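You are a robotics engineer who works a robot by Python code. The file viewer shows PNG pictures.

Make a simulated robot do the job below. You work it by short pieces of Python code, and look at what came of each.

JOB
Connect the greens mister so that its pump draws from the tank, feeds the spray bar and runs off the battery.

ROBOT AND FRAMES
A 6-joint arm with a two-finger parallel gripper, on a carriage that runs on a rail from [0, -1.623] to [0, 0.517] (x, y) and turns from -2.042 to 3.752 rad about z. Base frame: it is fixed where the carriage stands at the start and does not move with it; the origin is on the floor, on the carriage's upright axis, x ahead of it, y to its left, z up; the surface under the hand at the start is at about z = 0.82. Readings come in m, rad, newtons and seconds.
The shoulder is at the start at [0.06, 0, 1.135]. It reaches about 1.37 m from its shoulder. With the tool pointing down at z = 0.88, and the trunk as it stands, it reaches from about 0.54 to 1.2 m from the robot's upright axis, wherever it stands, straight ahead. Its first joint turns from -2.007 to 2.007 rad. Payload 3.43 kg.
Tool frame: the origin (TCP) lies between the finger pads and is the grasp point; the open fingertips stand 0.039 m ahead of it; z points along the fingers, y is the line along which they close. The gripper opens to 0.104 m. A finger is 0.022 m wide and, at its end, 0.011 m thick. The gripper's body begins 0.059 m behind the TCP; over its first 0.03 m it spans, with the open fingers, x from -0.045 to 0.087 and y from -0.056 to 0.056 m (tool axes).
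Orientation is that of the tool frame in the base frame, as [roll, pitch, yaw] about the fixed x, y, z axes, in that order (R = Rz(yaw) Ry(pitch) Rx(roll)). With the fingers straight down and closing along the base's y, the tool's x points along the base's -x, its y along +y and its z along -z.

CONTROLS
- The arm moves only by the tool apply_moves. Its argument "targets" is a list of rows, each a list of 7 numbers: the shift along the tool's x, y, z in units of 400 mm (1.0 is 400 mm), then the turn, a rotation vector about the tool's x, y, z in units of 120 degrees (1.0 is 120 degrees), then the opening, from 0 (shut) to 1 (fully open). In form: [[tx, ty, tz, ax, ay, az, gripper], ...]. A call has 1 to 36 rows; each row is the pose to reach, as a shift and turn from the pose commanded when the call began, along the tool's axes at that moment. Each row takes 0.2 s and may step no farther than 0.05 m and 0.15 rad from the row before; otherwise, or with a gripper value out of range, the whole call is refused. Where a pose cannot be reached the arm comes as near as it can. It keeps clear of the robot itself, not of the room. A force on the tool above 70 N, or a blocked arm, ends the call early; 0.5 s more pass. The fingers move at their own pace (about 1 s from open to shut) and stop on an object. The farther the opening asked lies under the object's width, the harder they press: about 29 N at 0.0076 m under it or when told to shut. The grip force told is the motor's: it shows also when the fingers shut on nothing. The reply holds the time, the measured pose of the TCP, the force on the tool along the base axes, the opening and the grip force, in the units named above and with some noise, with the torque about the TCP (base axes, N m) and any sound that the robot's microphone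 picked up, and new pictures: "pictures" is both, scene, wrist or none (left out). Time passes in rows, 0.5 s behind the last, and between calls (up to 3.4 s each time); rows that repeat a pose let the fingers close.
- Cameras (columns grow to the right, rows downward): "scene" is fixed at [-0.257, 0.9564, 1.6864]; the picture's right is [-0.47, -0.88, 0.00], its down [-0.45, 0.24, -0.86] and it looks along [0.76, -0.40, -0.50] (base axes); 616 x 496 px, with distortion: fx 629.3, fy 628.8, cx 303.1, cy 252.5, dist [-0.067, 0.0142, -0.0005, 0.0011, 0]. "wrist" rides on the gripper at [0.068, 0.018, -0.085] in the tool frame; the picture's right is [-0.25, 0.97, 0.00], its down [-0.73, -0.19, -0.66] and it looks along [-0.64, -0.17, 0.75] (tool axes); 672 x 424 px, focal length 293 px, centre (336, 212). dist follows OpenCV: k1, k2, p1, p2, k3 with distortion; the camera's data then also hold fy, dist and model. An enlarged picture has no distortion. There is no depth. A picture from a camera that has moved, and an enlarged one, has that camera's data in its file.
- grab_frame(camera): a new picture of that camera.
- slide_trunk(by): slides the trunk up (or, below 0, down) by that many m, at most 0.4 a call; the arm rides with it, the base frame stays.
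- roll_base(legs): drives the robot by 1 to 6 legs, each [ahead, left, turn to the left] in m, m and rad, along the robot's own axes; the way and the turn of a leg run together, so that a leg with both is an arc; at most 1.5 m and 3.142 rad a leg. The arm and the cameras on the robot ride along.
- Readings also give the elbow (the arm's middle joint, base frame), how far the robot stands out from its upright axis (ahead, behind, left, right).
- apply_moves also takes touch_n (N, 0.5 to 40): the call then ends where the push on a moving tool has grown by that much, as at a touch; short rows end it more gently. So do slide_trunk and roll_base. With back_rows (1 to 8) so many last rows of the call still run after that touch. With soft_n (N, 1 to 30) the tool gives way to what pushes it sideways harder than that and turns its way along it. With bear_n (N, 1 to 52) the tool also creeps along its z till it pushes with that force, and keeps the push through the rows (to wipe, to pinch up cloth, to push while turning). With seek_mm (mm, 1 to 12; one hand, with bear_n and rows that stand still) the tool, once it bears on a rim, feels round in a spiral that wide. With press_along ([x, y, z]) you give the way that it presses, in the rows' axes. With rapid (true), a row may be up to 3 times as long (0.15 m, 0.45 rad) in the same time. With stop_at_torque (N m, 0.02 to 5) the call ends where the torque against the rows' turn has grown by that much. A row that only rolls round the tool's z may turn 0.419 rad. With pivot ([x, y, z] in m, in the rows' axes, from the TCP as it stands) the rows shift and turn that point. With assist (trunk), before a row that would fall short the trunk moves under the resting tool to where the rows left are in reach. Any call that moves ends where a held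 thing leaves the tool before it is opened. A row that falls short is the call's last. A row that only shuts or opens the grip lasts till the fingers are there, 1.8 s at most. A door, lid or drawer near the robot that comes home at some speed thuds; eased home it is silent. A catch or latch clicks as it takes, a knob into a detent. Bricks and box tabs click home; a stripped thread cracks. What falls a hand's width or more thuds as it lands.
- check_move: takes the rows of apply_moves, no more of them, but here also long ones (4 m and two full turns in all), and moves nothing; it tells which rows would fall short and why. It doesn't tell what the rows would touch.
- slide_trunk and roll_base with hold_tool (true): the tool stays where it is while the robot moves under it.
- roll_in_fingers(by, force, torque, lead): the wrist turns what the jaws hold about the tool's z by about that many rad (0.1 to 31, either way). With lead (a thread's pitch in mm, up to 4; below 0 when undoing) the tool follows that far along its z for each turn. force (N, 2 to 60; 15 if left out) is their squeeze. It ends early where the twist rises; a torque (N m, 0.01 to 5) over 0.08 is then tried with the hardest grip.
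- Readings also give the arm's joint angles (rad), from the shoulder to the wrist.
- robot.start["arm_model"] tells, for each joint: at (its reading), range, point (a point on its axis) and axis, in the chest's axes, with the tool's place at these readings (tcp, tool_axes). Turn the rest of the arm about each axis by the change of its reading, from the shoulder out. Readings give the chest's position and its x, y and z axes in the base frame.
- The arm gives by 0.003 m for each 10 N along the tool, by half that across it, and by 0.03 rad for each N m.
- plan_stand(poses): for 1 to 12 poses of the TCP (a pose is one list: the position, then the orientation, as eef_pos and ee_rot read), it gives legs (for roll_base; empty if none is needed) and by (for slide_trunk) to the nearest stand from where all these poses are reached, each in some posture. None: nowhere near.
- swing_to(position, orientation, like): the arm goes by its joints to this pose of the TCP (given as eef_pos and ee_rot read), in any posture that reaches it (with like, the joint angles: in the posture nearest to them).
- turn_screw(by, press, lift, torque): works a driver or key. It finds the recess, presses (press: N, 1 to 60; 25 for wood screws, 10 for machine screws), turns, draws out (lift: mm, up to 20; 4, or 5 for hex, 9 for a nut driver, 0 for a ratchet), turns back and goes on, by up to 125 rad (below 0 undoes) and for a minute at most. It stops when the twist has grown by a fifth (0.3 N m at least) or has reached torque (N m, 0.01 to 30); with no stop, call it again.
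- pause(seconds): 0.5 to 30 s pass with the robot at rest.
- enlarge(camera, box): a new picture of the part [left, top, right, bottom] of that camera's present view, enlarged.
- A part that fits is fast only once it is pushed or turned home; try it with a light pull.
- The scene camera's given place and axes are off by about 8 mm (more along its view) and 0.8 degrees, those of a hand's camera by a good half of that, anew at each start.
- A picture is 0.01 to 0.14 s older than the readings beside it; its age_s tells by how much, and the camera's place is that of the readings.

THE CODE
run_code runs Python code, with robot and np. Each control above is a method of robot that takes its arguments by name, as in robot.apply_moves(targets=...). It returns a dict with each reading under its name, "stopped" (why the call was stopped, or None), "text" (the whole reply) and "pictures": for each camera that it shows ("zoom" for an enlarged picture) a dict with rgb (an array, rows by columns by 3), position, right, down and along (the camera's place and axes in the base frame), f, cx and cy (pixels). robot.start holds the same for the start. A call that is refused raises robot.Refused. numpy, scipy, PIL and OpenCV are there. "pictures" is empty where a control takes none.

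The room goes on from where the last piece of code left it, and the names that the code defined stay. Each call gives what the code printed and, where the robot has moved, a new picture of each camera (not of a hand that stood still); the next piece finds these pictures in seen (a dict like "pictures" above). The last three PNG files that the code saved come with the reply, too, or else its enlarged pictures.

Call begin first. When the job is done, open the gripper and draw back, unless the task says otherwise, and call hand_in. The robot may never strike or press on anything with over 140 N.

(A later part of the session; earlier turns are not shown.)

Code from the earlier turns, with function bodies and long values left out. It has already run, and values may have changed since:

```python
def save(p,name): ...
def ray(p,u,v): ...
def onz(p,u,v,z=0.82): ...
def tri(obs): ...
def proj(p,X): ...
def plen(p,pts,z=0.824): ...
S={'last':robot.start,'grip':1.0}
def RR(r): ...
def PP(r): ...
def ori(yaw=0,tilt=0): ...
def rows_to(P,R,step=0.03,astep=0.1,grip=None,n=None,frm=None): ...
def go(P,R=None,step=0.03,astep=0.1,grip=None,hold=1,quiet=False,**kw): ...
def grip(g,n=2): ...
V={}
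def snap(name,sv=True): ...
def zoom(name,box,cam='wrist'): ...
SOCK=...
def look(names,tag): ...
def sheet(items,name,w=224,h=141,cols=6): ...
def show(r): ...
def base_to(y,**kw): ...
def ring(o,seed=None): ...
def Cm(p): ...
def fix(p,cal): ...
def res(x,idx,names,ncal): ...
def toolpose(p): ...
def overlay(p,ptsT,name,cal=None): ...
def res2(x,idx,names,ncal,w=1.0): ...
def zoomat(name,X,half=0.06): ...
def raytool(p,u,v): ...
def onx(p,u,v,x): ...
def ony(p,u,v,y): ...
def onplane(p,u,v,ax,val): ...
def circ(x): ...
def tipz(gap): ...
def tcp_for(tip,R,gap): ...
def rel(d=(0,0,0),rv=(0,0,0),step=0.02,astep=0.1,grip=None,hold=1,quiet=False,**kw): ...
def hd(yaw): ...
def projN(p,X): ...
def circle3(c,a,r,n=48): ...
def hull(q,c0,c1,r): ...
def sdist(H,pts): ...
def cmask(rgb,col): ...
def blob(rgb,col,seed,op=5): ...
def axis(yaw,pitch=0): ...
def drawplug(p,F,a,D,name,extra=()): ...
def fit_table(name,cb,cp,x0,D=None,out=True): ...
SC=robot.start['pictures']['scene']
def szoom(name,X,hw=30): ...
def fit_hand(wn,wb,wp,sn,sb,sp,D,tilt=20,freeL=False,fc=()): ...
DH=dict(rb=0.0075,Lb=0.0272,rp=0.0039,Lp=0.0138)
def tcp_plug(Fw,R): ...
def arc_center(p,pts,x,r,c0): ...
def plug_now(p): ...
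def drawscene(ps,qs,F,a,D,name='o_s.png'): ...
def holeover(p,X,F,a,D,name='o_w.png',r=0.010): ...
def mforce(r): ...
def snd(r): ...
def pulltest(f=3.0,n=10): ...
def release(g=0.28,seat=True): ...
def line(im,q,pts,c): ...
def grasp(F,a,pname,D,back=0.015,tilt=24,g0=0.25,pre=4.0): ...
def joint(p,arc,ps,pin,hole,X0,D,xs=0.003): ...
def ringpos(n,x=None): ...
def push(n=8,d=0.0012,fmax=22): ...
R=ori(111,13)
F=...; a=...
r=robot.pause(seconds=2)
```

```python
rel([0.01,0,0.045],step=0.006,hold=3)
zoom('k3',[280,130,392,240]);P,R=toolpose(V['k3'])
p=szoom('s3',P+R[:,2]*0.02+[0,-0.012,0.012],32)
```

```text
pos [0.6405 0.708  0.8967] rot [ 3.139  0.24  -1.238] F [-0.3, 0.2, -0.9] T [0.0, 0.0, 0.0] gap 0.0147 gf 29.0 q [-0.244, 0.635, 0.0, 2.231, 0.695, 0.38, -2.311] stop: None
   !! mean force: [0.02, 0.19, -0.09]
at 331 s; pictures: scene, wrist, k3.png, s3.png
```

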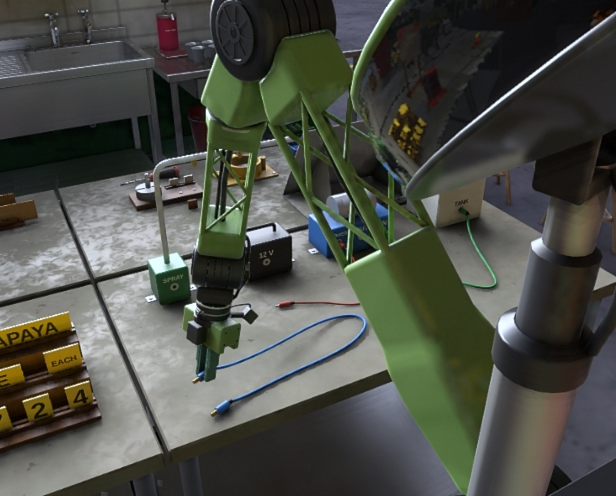

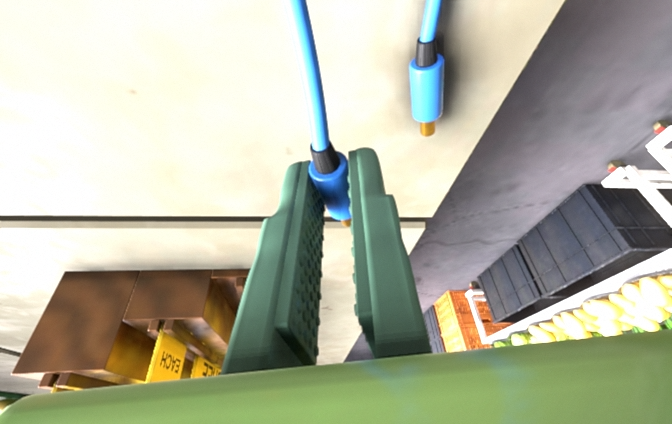

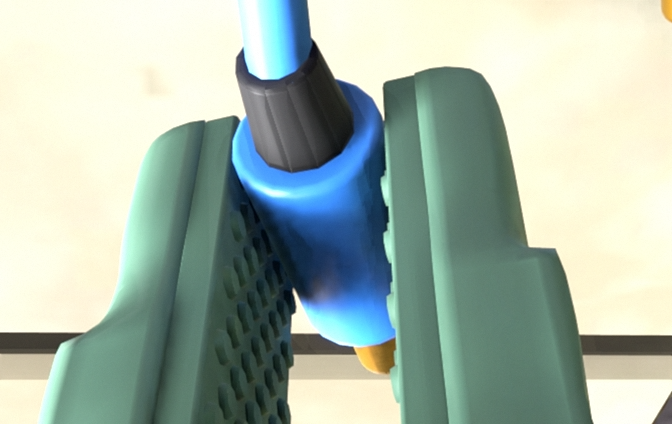

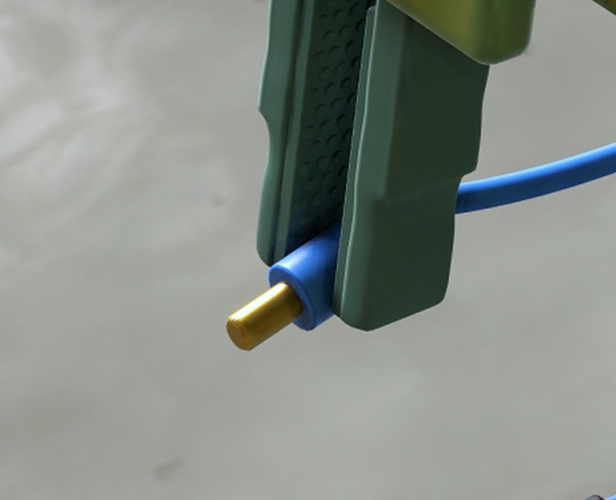

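```python
Ft,at,d=fit_hand('k3',[(232,148),(237,178),(268,240),(300,310),(320,337),(350,346),(388,341),(345,81),(370,95),(242,119)],[(355,351),(364,368),(380,374),(392,372)],
 's3',[(271,268),(300,247),(335,224),(268,283),(310,330),(330,318),(297,326)],[(230,316),(255,299),(282,283),(246,351),(272,337),(298,318),(226,328),(234,345)],DH,tilt=14)
go([0.72,0.64,0.98],ori(90,14),step=0.015,astep=0.06)
go([0.80,0.48,1.02],ori(50,14),step=0.015,astep=0.06)
base_to(0.30)
r=robot.pause(seconds=1);S['last']=r
```

```text
x [ -0.0145  -0.0005   0.0224  17.5343  -0.858   88.4223 -45.9387] 
sd [0.0004 0.0001 0.0005 0.4241 0.2526 2.0371 2.3389] 
res [-1.   0.4 -0.2  1.3  1.  -0.5  0.4  0.2  0.  -0.1 -0.5  0.3 -0.3 -1.1 -1.3  0.1 -0.6  1.6 -1.7 -0.5  0.3  0.4  0.5 -1.9 -2.3  1.1 -0.3 -0.4  1.3
 -1.1 -1.2  0.4 -0.2  0.2]
pos [0.7207 0.6371 0.9811] rot [ 3.14   0.245 -1.576] F [0.2, 0.3, -0.4] T [0.04, 0.0, -0.02] gap 0.0147 gf 29.2 q [-0.113, 0.555, 0.0, 2.086, 0.499, 0.527, -1.883] stop: None
pos [0.8007 0.4811 1.0199] rot [-3.141  0.247 -2.263] F [0.1, 0.3, -0.7] T [0.0, 0.01, 0.0] gap 0.0147 gf 28.9 q [0.098, 0.55, 0.0, 1.96, 0.412, 0.527, -1.314] stop: None
pos [0.8009 0.2772 1.02  ] rot [-3.141  0.247 -2.265] F [0.2, -0.1, -0.1] T [0.01, -0.02, 0.01] gap 0.0147 gf 28.8 q [0.098, 0.55, 0.0, 1.96, 0.412, 0.527, -1.316] stop: None
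base [0.0011, 0.3005, 0.006]
at 339 s; pictures: scene, wrist, o_w.png, o_s.png
```

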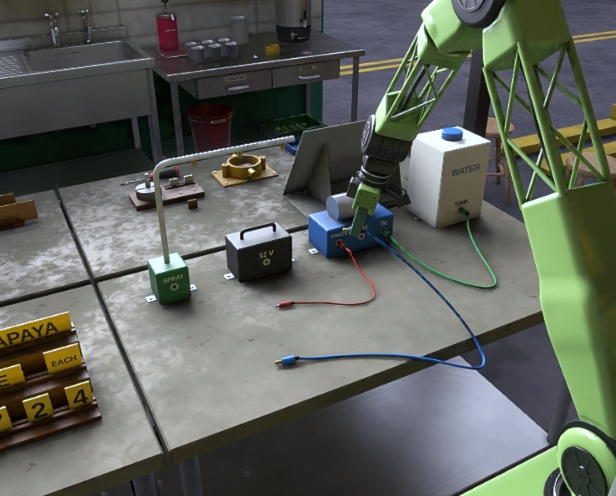

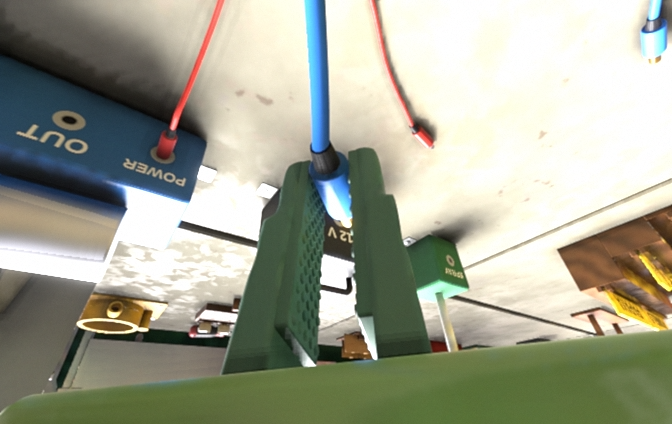

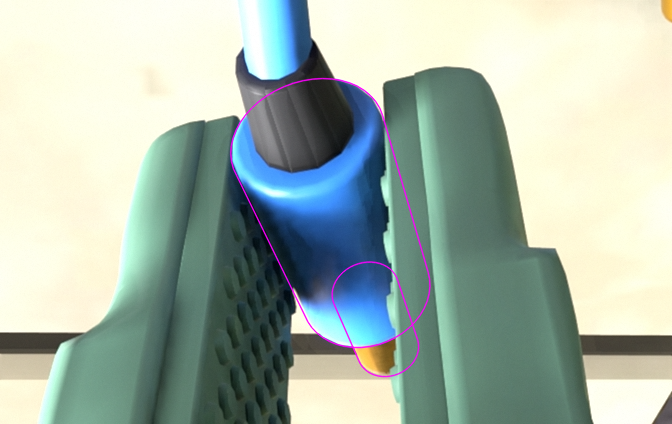

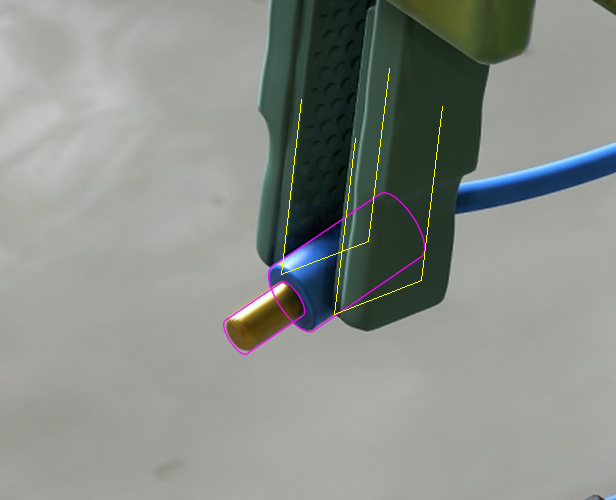

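```python
HF=np.array([-0.0145,-0.0005,0.0224]);HT=17.3
R=ori(0,HT)
go([0.89,0.17,0.99],ori(10,HT),step=0.012,astep=0.05)
base_to(0.15,hold_tool=True)
go([0.90,0.146,0.90],R,step=0.01,astep=0.05)
go(tcp_plug(SOCK['OUT']+[-0.027,0,0],R),R,step=0.008,hold=3)
p=zoom('i2',[285,140,425,260]);F,a=plug_now(p);print(F,a)
holeover(p,F+a*(0.9795-F[0]),F,a,DH)
ps=szoom('s6',SOCK['OUT']+[-0.015,0.0,0.015],30)
```

```text
pos [0.8911 0.1693 0.9901] rot [-3.137  0.299 -2.96 ] F [1.0, 1.5, 0.3] T [-0.01, -0.03, 0.0] gap 0.0147 gf 28.6 q [0.188, 0.656, 0.0, 1.813, 0.257, 0.401, -0.586] stop: None
pos [0.8902 0.1717 0.9892] rot [ 3.14   0.304 -2.964] F [-0.2, 0.1, 0.2] T [0.02, 0.0, -0.02] gap 0.0147 gf 29.0 q [-0.003, 0.644, 0.0, 1.845, 0.147, 0.358, -0.3] stop: None
base [0.0017, 0.1558, 0.004]
pos [0.9009 0.1506 0.8999] rot [ 3.139  0.301 -3.138] F [0.3, -0.6, 0.0] T [0.0, -0.01, -0.01] gap 0.0147 gf 29.0 q [0.014, 0.754, 0.0, 1.861, 0.021, 0.225, -0.03] stop: None
pos [0.9308 0.1431 0.8814] rot [-3.14   0.307  3.137] F [0.8, 0.5, -0.6] T [-0.03, -0.03, -0.01] gap 0.0147 gf 29.0 q [0.019, 0.799, 0.0, 1.796, 0.0, 0.237, -0.009] stop: None
   !! mean force: [0.24, 0.48, -0.23]
[0.9507 0.1426 0.865 ] [ 1.     -0.0069  0.0059]
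at 350 s; pictures: scene, wrist, i2.png, o_w.png, s6.png
```

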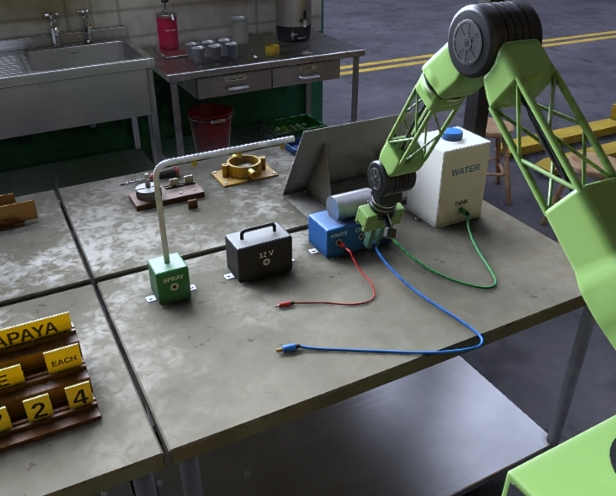

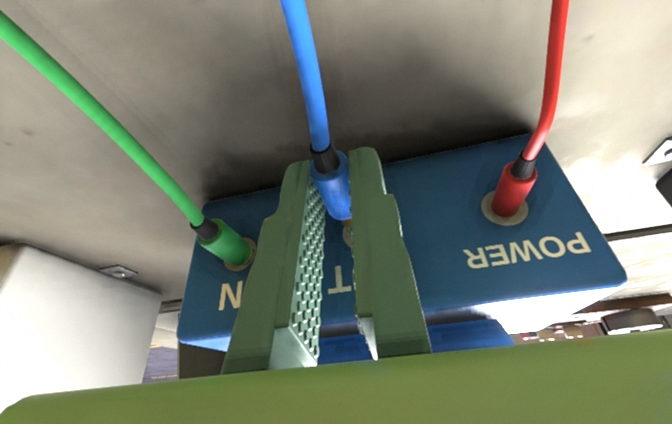

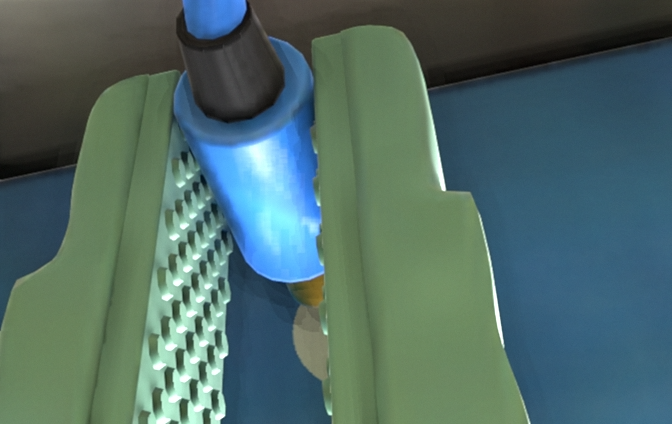

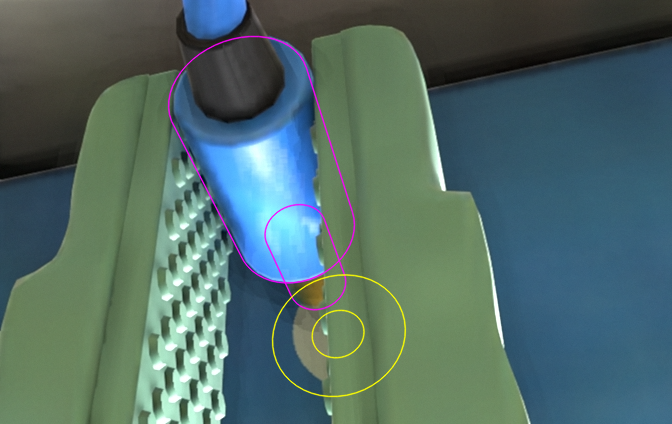

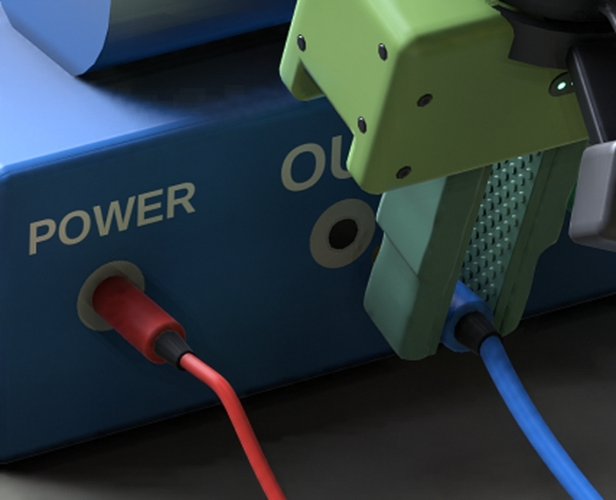

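```python
c,e=arc_center(p,[(293,335),(298,309),(297,355),(309,372),(320,379)],0.9794,0.010,SOCK['OUT']);dd=c-(F+a*(c[0]-F[0]));print(c,e,dd)
rel([0.010,dd[1],dd[2]],step=0.004,hold=3)
p=zoom('i2',[290,160,402,260]);F,a=plug_now(p);print(F,a)
holeover(p,F+a*(0.9794-F[0]),F,a,DH)
```

```text
[0.9794 0.1456 0.8647] [-0.0439 -0.012   0.06    0.0711 -0.0904] [ 0.      0.0033 -0.0005]
pos [0.9408 0.1464 0.8816] rot [-3.14   0.307  3.137] F [-0.6, -0.7, -1.0] T [0.03, -0.02, -0.02] gap 0.0147 gf 28.5 q [0.016, 0.808, 0.0, 1.772, -0.003, 0.253, 0.0] stop: None
   !! mean force: [-0.29, 0.09, -0.17]
[0.961  0.145  0.8642] [ 1.     -0.0056  0.0045]
at 352 s; pictures: scene, wrist, i2.png, o_w.png
```

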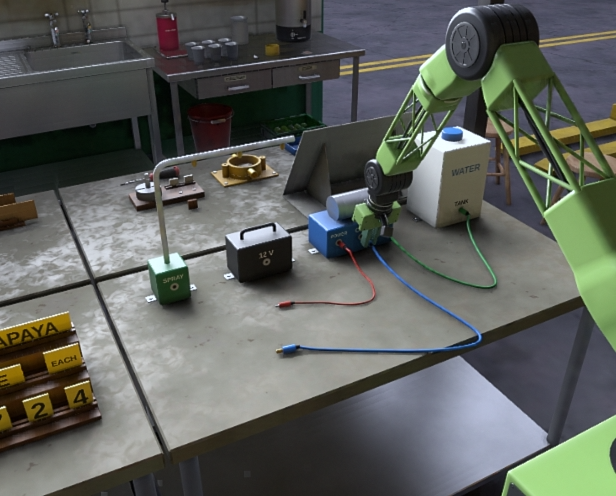

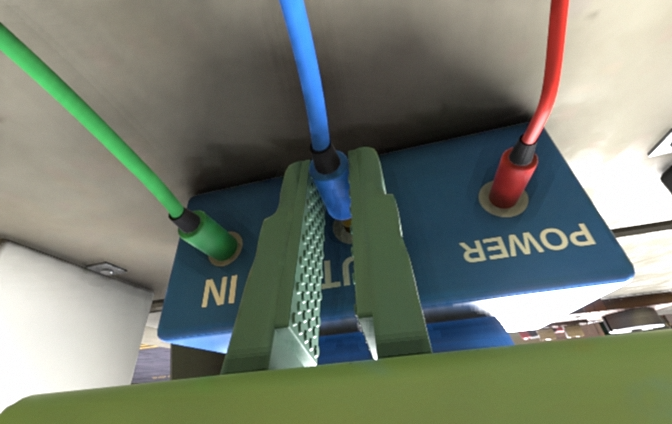

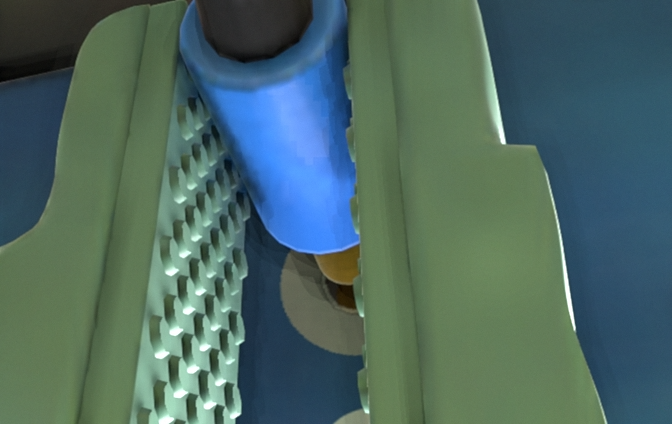

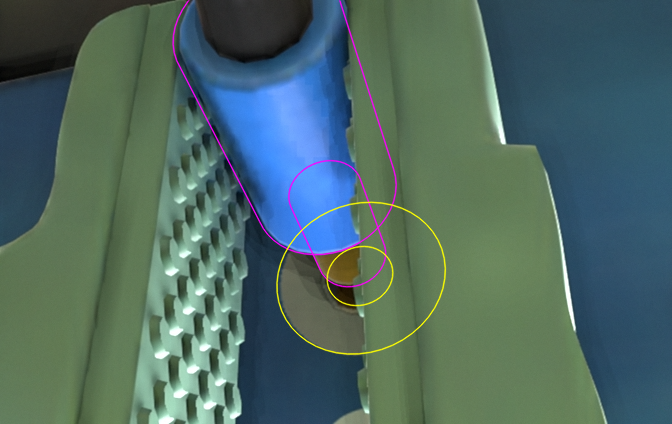

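```python
r=rel([0.017,0.0004,0.0001],step=0.001,touch_n=6)
p=zoom('i3',[290,160,402,260]);F,a=plug_now(p);print(F,a)
if F[0]>0.971:
    push(12,fmax=14)
    p=zoom('i3',[290,140,402,240]);F,a=plug_now(p);print(F,a)
holeover(p,F+a*(0.9794-F[0]),F,a,DH)
```

```text
pos [0.954  0.1472 0.8819] rot [-3.141  0.305  3.134] F [0.3, -0.8, -0.4] T [0.01, 0.02, 0.02] gap 0.0147 gf 29.0 q [0.016, 0.82, 0.0, 1.737, -0.005, 0.279, 0.003] stop: stopped in row 16: the force on the tool changed by as much as was asked; the commanded pose now lies on the row's line, as far along as the tool got
   !! stopped in row 16: the force on the tool changed by as much as was asked; the commanded pose now lies on the row's line, as far along as the tool got
[0.9748 0.1465 0.8641] [ 1.     -0.0082  0.0037]
[0.954  0.1471 0.8819] F [-3.24  1.07  0.17] T [0.07, 0.07, 0.0] None []
[0.9542 0.1471 0.882 ] F [-7.39  0.27 -0.02] T [-0.02, 0.1, -0.01] None []
[0.9542 0.1471 0.882 ] F [-7.31  0.07 -0.34] T [-0.04, 0.12, 0.0] None []
[0.9546 0.1469 0.8806] F [-9.69 -1.02 -0.7 ] T [-0.04, 0.15, -0.03] None []
[0.9555 0.1473 0.8826] F [-9.65  0.08 -0.16] T [0.02, 0.13, 0.01] None []
[0.9572 0.1455 0.8816] F [-9.07 -1.05  0.08] T [0.01, 0.15, -0.01] None []
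[0.9574 0.1458 0.8807] F [-9.09 -1.02  1.56] T [-0.02, 0.14, -0.03] None []
[0.9582 0.1471 0.8825] F [-9.18  1.5  -0.08] T [0.03, 0.13, 0.08] None ['heard: snap']
[0.9597 0.1471 0.883 ] F [-12.28   0.83  -0.49] T [0.0, 0.22, 0.0] None []
[0.9597 0.1472 0.8831] F [-16.03  -1.69  -0.58] T [-0.03, 0.3, 0.02] None []
[0.9794 0.1468 0.8652] [ 0.9999 -0.007  -0.0086]
at 364 s; pictures: scene, wrist, i3.png, o_w.png
```

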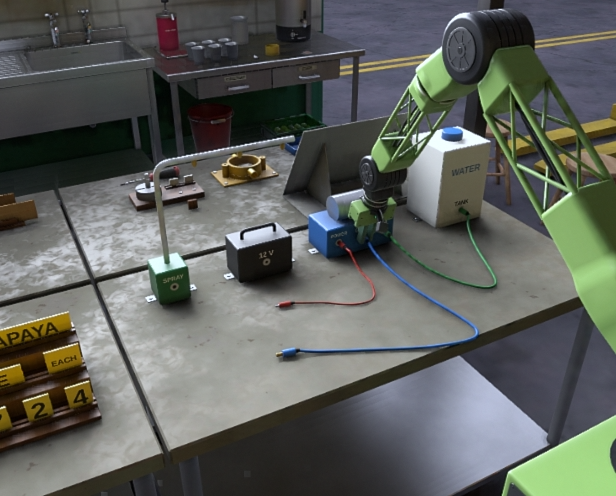

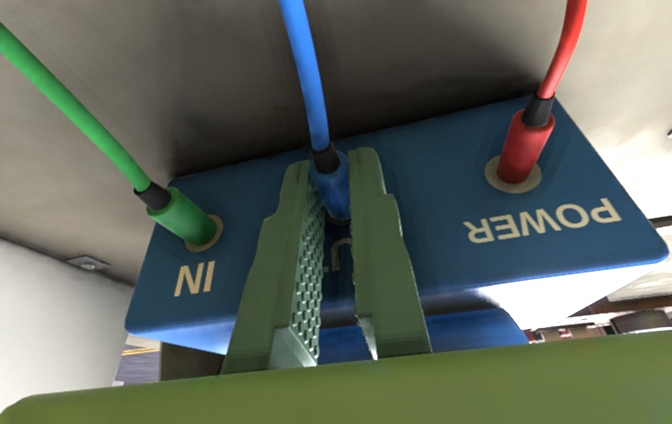

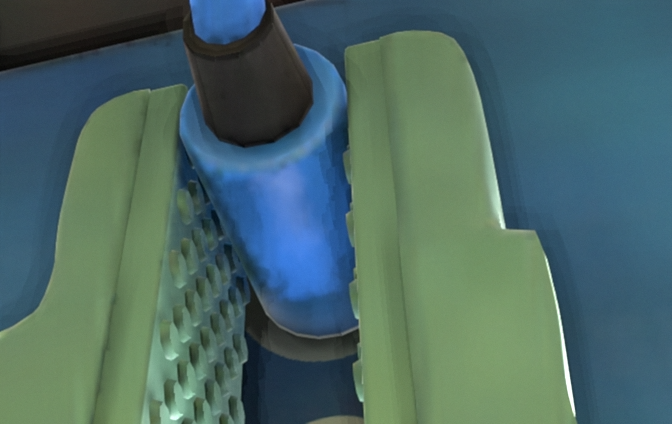

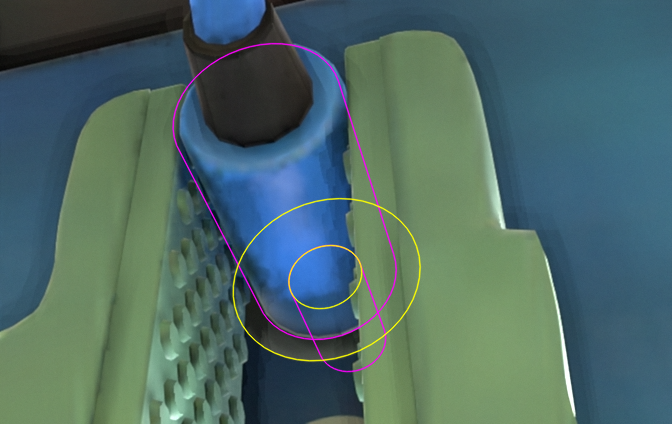

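```python
pulltest()
release(0.25)
zoomat('i4',SOCK['OUT']+[-0.012,0,0],0.04)
go([0.78,0.20,1.0],ori(40,10))
base_to(0.49)
ps=zoom('s4',[250,320,330,385],'scene')
print(onz(SC,277,356,0.8275),onz(SC,299,350,0.8275))
```

```text
[0.9597 0.1472 0.883 ] F [-11.03  -1.49   1.65] []
[0.9596 0.1472 0.8829] F [-6.1   0.05 -0.43] []
[0.9596 0.1471 0.8829] F [-3.09  0.85 -0.64] []
[0.9596 0.1471 0.8829] F [ 0.38  0.22 -0.44] []
[0.9596 0.1471 0.8829] F [ 0.41 -0.47 -0.16] []
[0.9595 0.1471 0.8828] F [4.42 0.7  0.32] []
[0.9595 0.1471 0.8828] F [ 4.49  0.53 -0.32] []
[0.9595 0.1471 0.8828] F [-0.21  0.27  0.28] []
[0.9596 0.1472 0.8829] F [-4.39 -0.84  0.13] []
pos [0.9596 0.1471 0.8829] rot [-3.138  0.298  3.136] F [0.0, -0.5, 1.3] T [0.0, 0.03, 0.0] gap 0.0255 gf 0.1 q [0.016, 0.826, 0.0, 1.717, -0.003, 0.298, 0.0] stop: None
   !! mean force: [0.03, -0.2, 0.07]
pos [0.944  0.1457 0.9284] rot [-3.138  0.298  3.136] F [0.7, -0.5, -0.5] T [-0.02, 0.0, -0.03] gap 0.0255 gf 0.0 q [0.016, 0.761, 0.0, 1.74, -0.002, 0.34, -0.002] stop: None
   !! mean force: [-0.54, 0.19, 0.06]
pos [0.7801 0.2034 0.9985] rot [-3.136  0.175 -2.435] F [-0.6, -0.1, -0.4] T [-0.01, -0.03, 0.01] gap 0.0255 gf 0.1 q [-0.03, 0.553, 0.0, 2.014, 0.248, 0.445, -0.888] stop: None
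pos [0.7806 0.5466 0.9979] rot [-3.136  0.175 -2.428] F [1.4, -0.3, 0.2] T [0.02, -0.03, -0.02] gap 0.0255 gf 0.1 q [-0.028, 0.553, 0.0, 2.012, 0.246, 0.447, -0.887] stop: None
base [-0.0006, 0.4911, 0.015]
[0.6858 0.5203 0.8275] [0.6818 0.4699 0.8275]
at 380 s; pictures: scene, wrist, i4.png, s4.png
```

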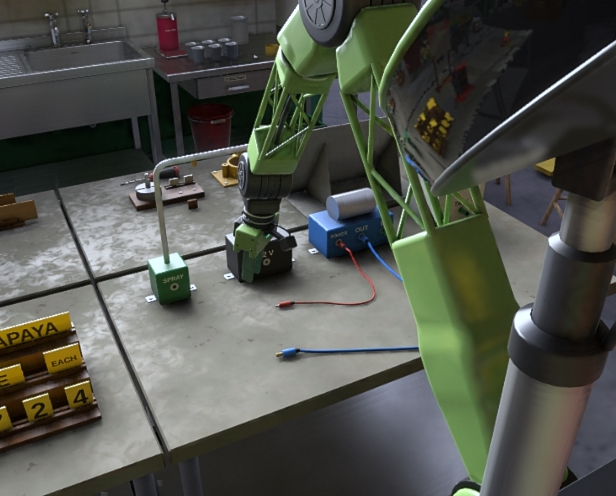

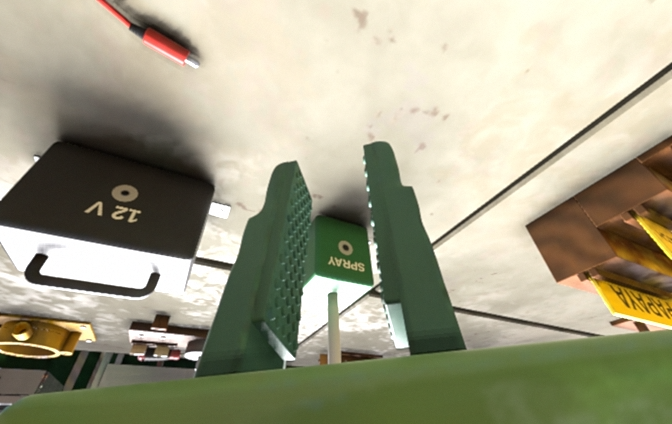

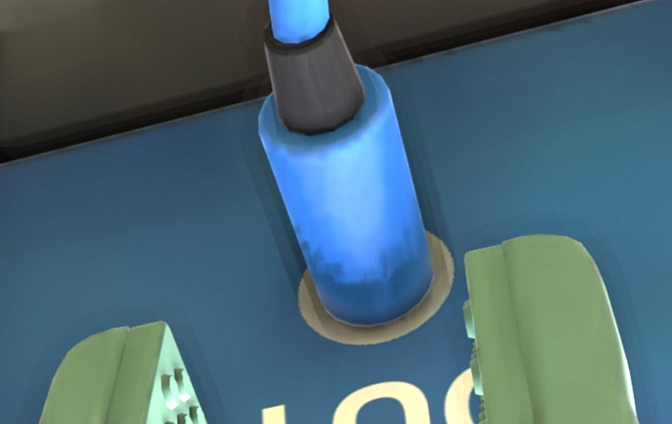

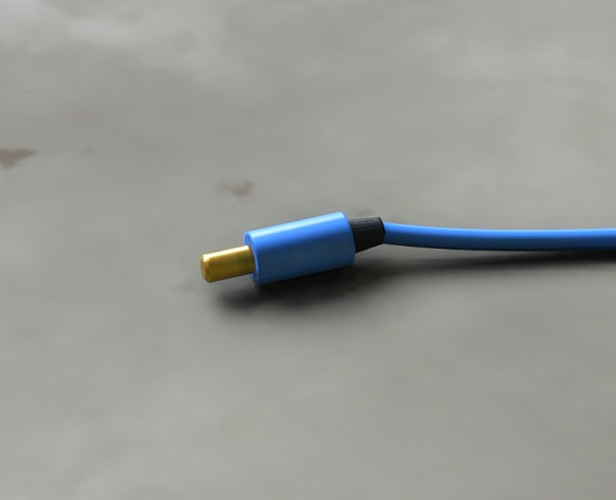

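```python
A=onz(V['s4'],250,259,0.8275);B=onz(V['s4'],350,240,0.8275);print(A,B)
a=(A-B)/np.linalg.norm(A-B);yaw=np.degrees(np.arctan2(a[1],a[0]));print(yaw)
F=A+[-0.003,0.021,0];R=ori(yaw,14)
go([0.69,0.50,0.94],R,grip=0.28)
go(tcp_for(F-a*0.016+[0,0,0.028],R,0.028),R,hold=3,step=0.015)
zoomat('h3',F-a*0.01,0.05);
```

```text
[0.6872 0.507  0.8275] [0.6816 0.4786 0.8275]
78.71604778171435
pos [0.6885 0.4995 0.9408] rot [-3.14   0.246 -1.77 ] F [-0.3, 0.4, 0.0] T [-0.03, 0.02, -0.03] gap 0.0284 gf 0.0 q [0.087, 0.574, 0.0, 2.208, 0.663, 0.403, -2.063] stop: None
pos [0.6796 0.5085 0.8788] rot [ 3.14   0.24  -1.765] F [-0.1, 0.8, 0.5] T [0.0, 0.01, -0.04] gap 0.0284 gf 0.0 q [0.072, 0.66, 0.0, 2.248, 0.887, 0.311, -2.293] stop: None
   !! mean force: [0.21, -0.29, -0.12]
at 384 s; pictures: scene, wrist, h3.png
```

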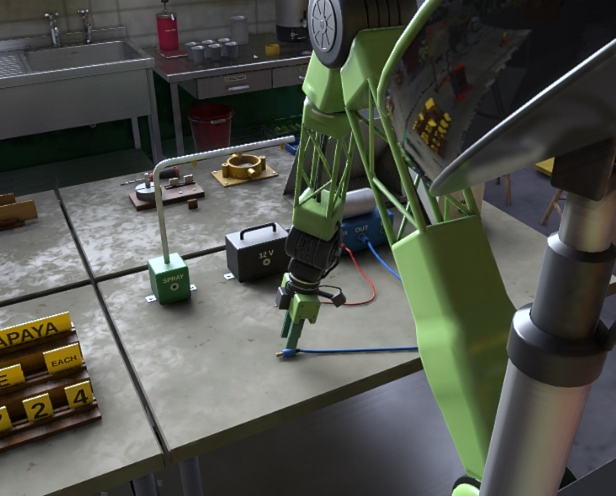

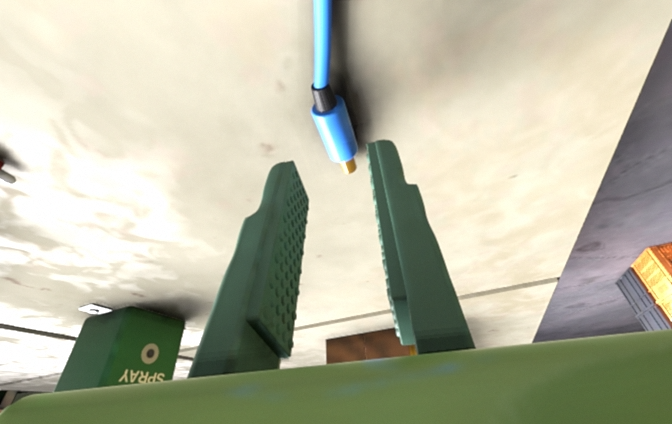

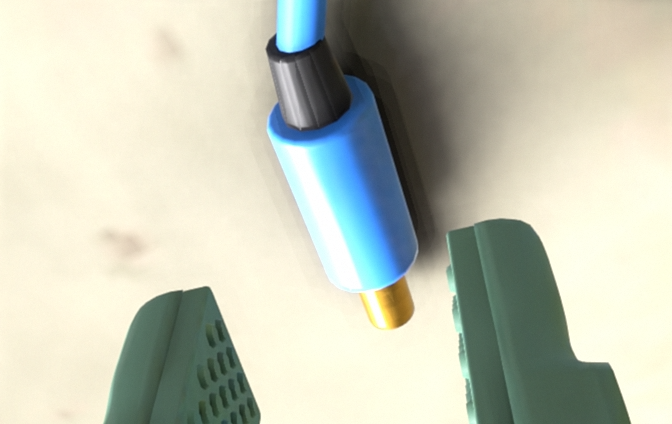

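```python
F,a,_=fit_table('h3',[(267,127),(295,195),(326,275),(340,290),(365,293),(400,279),(418,252),(398,175),(372,92),(350,75),(275,106)],[(361,298),(370,320),(388,329),(407,322),(414,308),(407,283)],[0.684,0.528,80],DH)
grasp(F,a,'h3',DH,back=0.0168,tilt=14,g0=0.25)
rel([0,0,0.007],step=0.002,hold=3)
r=robot.pause(seconds=2);S['last']=r;show(r)
if r['finger_gap']>0.0135:
    rel([0.0,0,0.04],step=0.006,hold=3)
    zoom('k3',[280,130,392,240]);P,R=toolpose(V['k3'])
    p=szoom('s3',P+R[:,2]*0.02+[0,-0.012,0.012],32)
```

```text
h3 [ 0.6814  0.528  80.7486] res 3.6 tool F [-0.006   0.0021  0.055 ] a [-0.9709  0.032   0.2373]
pos [0.6789 0.5028 0.8497] rot [-3.138  0.25  -1.738] F [-0.4, 0.2, 0.0] T [0.05, -0.01, 0.0] gap 0.0258 gf 0.0 q [0.086, 0.707, 0.0, 2.257, 1.035, 0.29, -2.489] stop: None
   !! mean force: [0.03, 0.34, 0.12]
pos [0.6791 0.5028 0.8495] rot [-3.139  0.25  -1.727] F [0.0, -0.2, -0.6] T [-0.02, 0.03, 0.02] gap 0.0174 gf 0.1 q [0.086, 0.707, 0.0, 2.255, 1.026, 0.291, -2.489] stop: None
   !! mean force: [-0.18, -0.21, -0.11]
pos [0.6773 0.5015 0.8466] rot [-3.139  0.25  -1.727] F [-0.4, 0.4, 1.1] T [0.04, -0.01, 0.01] gap 0.0174 gf 0.1 q [0.086, 0.712, 0.0, 2.258, 1.051, 0.288, -2.515] stop: stopped in row 8: the force on the tool changed by as much as was asked; the commanded pose now lies on the row's line, as far along as the tool got
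   !! stopped in row 8: the force on the tool changed by as much as was asked; the commanded pose now lies on the row's line, as far along as the tool got
[0.6772 0.5016 0.8466] [0.47 0.57 3.06]
pos [0.6771 0.5016 0.8461] rot [-3.14   0.25  -1.727] F [0.8, 0.1, 1.9] T [-0.02, 0.0, -0.03] gap 0.0148 gf 29.3 q [0.086, 0.714, 0.0, 2.258, 1.054, 0.288, -2.519] stop: None
   !! mean force: [-0.34, 0.46, 2.17]
expected F in tool [-0.0203  0.0006  0.0242] [-0.9691 -0.0038  0.2468]
pos [0.6796 0.5029 0.8512] rot [-3.139  0.25  -1.727] F [-0.3, 0.0, 0.0] T [0.01, -0.01, 0.04] gap 0.0148 gf 29.0 q [0.084, 0.703, 0.0, 2.255, 1.016, 0.293, -2.477] stop: None
   !! mean force: [0.1, -0.21, -0.04]
pos [0.6795 0.5029 0.8512] rot [-3.139  0.25  -1.727] F [-1.2, 0.1, 0.3] T [0.01, 0.01, 0.01] gap 0.0148 gf 29.1 q [0.084, 0.703, 0.0, 2.255, 1.016, 0.293, -2.477] stop: None
   !! mean force: [0.15, 0.08, -0.04]
pos [0.6802 0.5036 0.8929] rot [-3.139  0.25  -1.727] F [-0.3, 0.2, -0.4] T [-0.01, 0.01, 0.03] gap 0.0148 gf 28.7 q [0.086, 0.639, 0.0, 2.243, 0.829, 0.34, -2.281] stop: None
   !! mean force: [-0.19, 0.12, -0.02]
at 397 s; pictures: scene, wrist, k2.png, k3.png, s3.png
```

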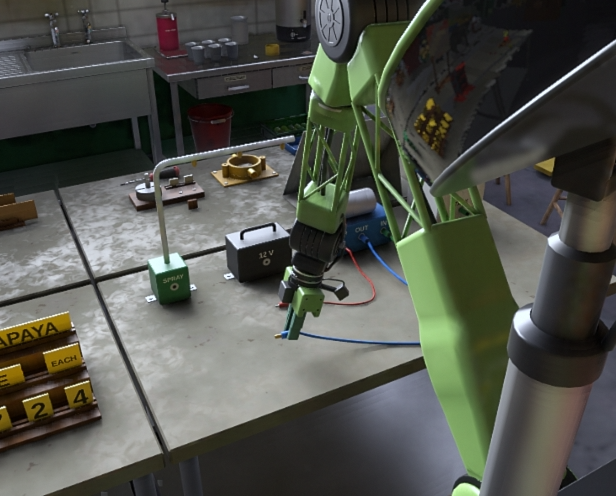

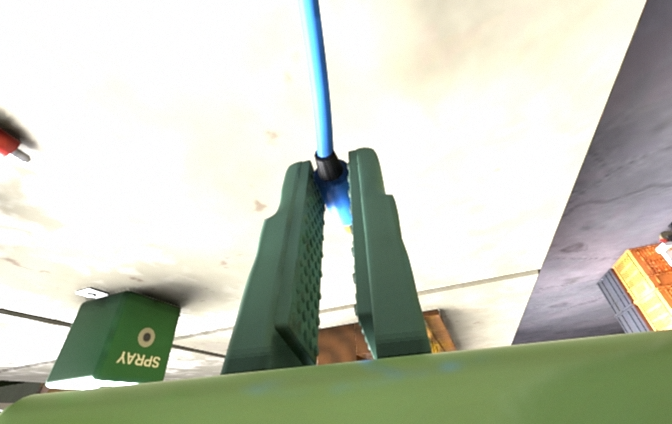

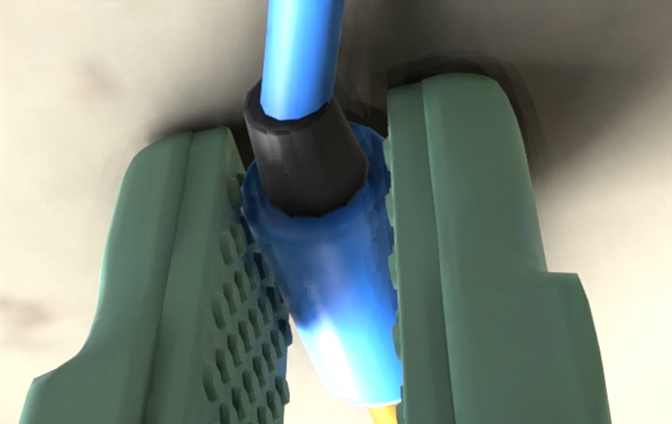

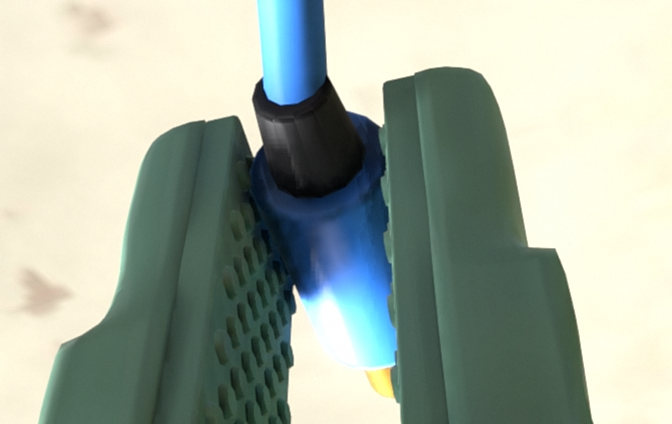

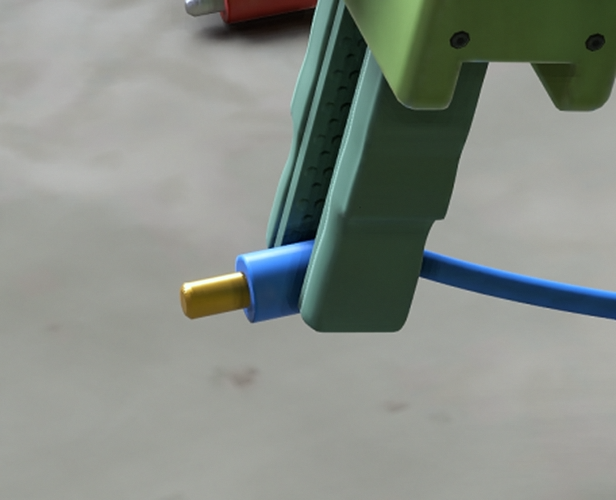

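```python
Ft,at,d=fit_hand('k3',[(250,175),(256,205),(297,290),(322,343),(340,362),(365,370),(393,366),(352,113),(373,122),(262,150)],[(366,374),(376,391),(390,397)],
 's3',[(240,255),(275,247),(312,240),(236,268),(253,322),(280,317),(244,308)],[(187,282),(212,277),(240,273),(191,319),(218,313),(246,308),(180,298)],DH,tilt=14)
HF=Ft.copy();HF[1]=-0.0004;HT=float(np.degrees(np.arctan2(at[2],-at[0])));print(HF,HT)
R=ori(0,HT)
go([0.74,0.62,0.92],ori(60,HT),step=0.012,astep=0.05)
go([0.86,0.665,0.90],ori(15,HT),step=0.01,astep=0.05)
go(tcp_plug(SOCK['SPRAY']+[-0.05,0,0],R),R,step=0.008,astep=0.05)
go(tcp_plug(SOCK['SPRAY']+[-0.026,0,0],R),R,step=0.006,hold=3)
p=zoom('i2',[285,140,425,270]);F,a=plug_now(p);print(F,a)
holeover(p,F+a*(0.98-F[0]),F,a,DH)
ps=szoom('s6',SOCK['SPRAY']+[-0.015,0.0,0.015],35)
```

```text
x [ -0.021   -0.0004   0.0251  14.5536  -0.278   77.605  -45.1178] 
sd [0.0004 0.0001 0.0005 0.4488 0.2855 2.3253 1.5021] 
res [ 0.4  0.6 -0.3 -0.4 -0.1  0.5  0.3  0.5 -0.5 -0.5  0.7 -0.2 -1.2 -1.  -0.1 -1.2 -0.5 -1.8 -0.8 -1.2  0.9  0.5 -2.1 -0.3 -0.7  0.6  1.7 -1.  -0.4
  0.4 -0.2  0. ]
[-0.021  -0.0004  0.0251] 14.553554158729954
pos [0.7391 0.6205 0.9197] rot [ 3.14   0.251 -2.097] F [-0.2, -0.2, -0.9] T [-0.02, 0.0, -0.02] gap 0.0148 gf 28.6 q [-0.108, 0.63, 0.0, 2.135, 0.74, 0.3, -1.623] stop: None
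pos [0.8592 0.6648 0.8991] rot [-3.141  0.26  -2.881] F [-0.2, 0.4, -0.5] T [0.02, 0.0, 0.02] gap 0.0148 gf 29.0 q [-0.194, 0.74, 0.0, 1.895, 0.056, 0.25, -0.106] stop: None
pos [0.9047 0.6665 0.883 ] rot [-3.139  0.243 -3.14 ] F [0.3, -0.4, 0.3] T [-0.03, 0.0, -0.01] gap 0.0148 gf 29.0 q [-0.199, 0.798, 0.0, 1.784, -0.159, 0.325, 0.354] stop: None
pos [0.9277 0.6647 0.8821] rot [3.138 0.261 3.139] F [-0.1, -0.7, -0.6] T [-0.04, 0.01, -0.02] gap 0.0148 gf 28.5 q [-0.194, 0.815, 0.0, 1.737, -0.157, 0.339, 0.354] stop: None
   !! mean force: [0.2, 0.23, -0.05]
[0.9532 0.6661 0.8633] [ 1.     -0.0037  0.0083]
at 406 s; pictures: scene, wrist, i2.png, o_w.png, s6.png
```

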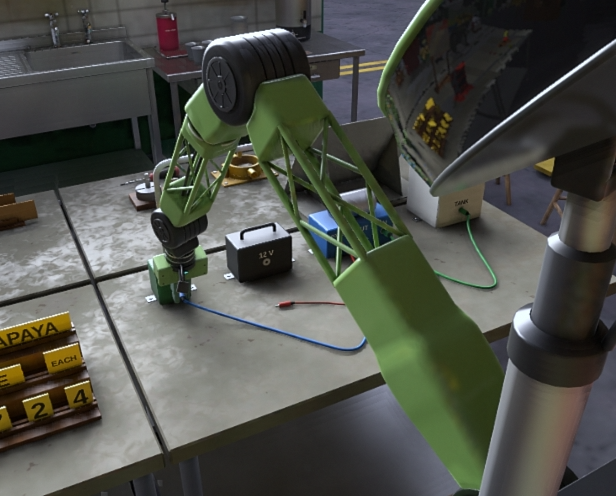

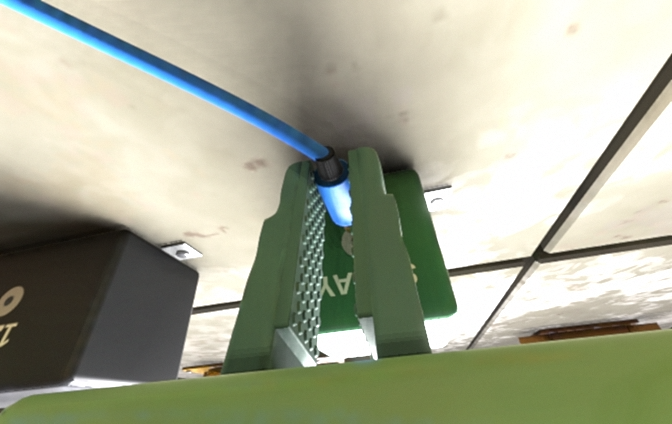

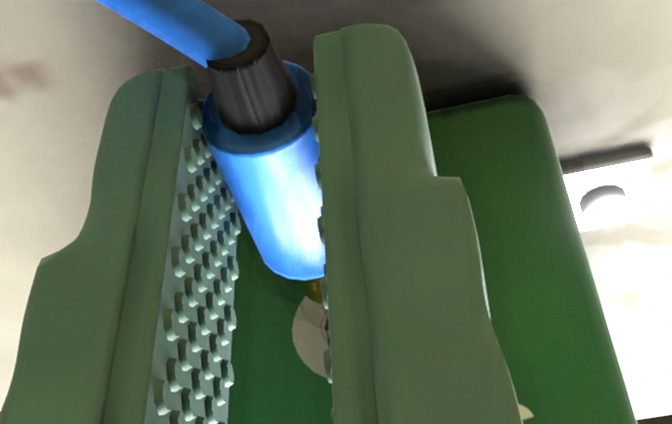

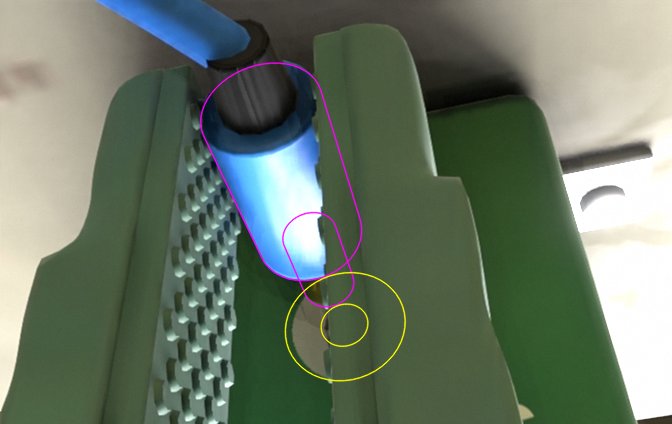

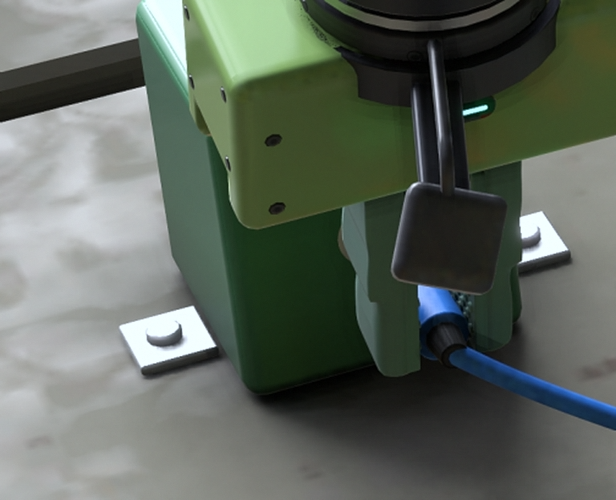

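```python
c,e=arc_center(p,[(292,331),(297,309),(296,350),(308,366),(323,376)],0.98,0.010,SOCK['SPRAY']);dd=c-(F+a*(c[0]-F[0]));print(c,e,dd)
rel([0.009,dd[1],dd[2]],step=0.004,hold=3)
p=zoom('i2',[290,170,402,270]);F,a=plug_now(p);print(F,a)
holeover(p,F+a*(0.98-F[0]),F,a,DH)
```

```text
[0.98   0.6672 0.8638] [ 0.0057  0.007   0.0032 -0.0446  0.0365] [0.     0.0012 0.0002]
pos [0.937  0.6658 0.8835] rot [3.138 0.261 3.139] F [0.1, 0.3, -0.8] T [-0.02, -0.02, -0.01] gap 0.0148 gf 28.5 q [-0.192, 0.824, 0.0, 1.71, -0.15, 0.354, 0.344] stop: None
   !! mean force: [-0.31, 0.0, -0.04]
[0.9625 0.6662 0.8647] [ 1.     -0.0039  0.0049]
at 408 s; pictures: scene, wrist, i2.png, o_w.png
```

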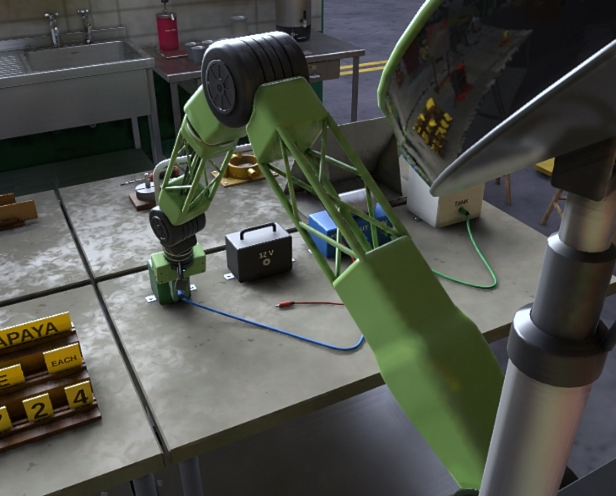

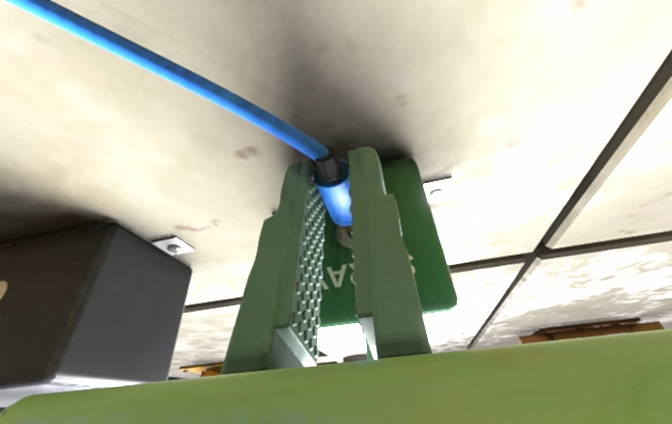

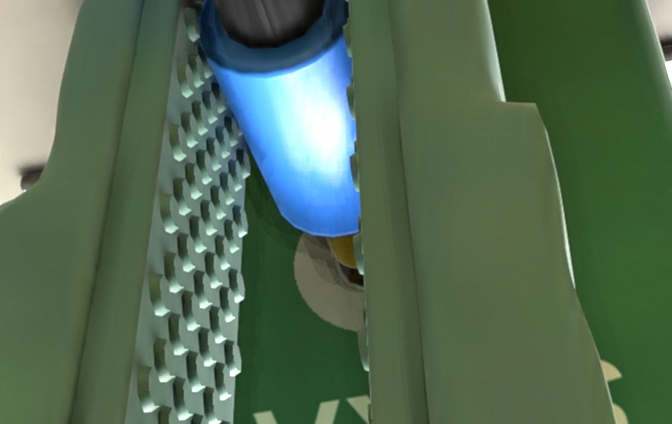

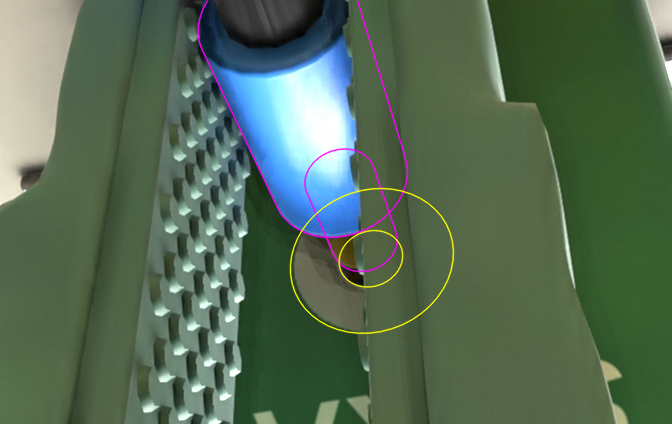

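```python
r=rel([0.016,0.0003,-0.0003],step=0.001,touch_n=6)
p=zoom('i3',[290,170,402,270]);F,a=plug_now(p);print(F,a)
if F[0]>0.971:
    push(13,fmax=14)
    p=zoom('i3',[290,150,402,250]);F,a=plug_now(p);print(F,a)
holeover(p,F+a*(0.98-F[0]),F,a,DH)
```

```text
pos [0.9411 0.6655 0.8826] rot [3.137 0.261 3.139] F [-2.5, 1.2, -0.5] T [0.03, 0.03, 0.08] gap 0.0148 gf 29.0 q [-0.19, 0.829, 0.0, 1.698, -0.141, 0.363, 0.332] stop: stopped in row 8: the force on the tool changed by as much as was asked; the commanded pose now lies on the row's line, as far along as the tool got
   !! stopped in row 8: the force on the tool changed by as much as was asked; the commanded pose now lies on the row's line, as far along as the tool got
[0.9681 0.6648 0.863 ] [ 1.     -0.0007  0.0044]
at 410 s; pictures: scene, wrist, i3.png, o_w.png
```

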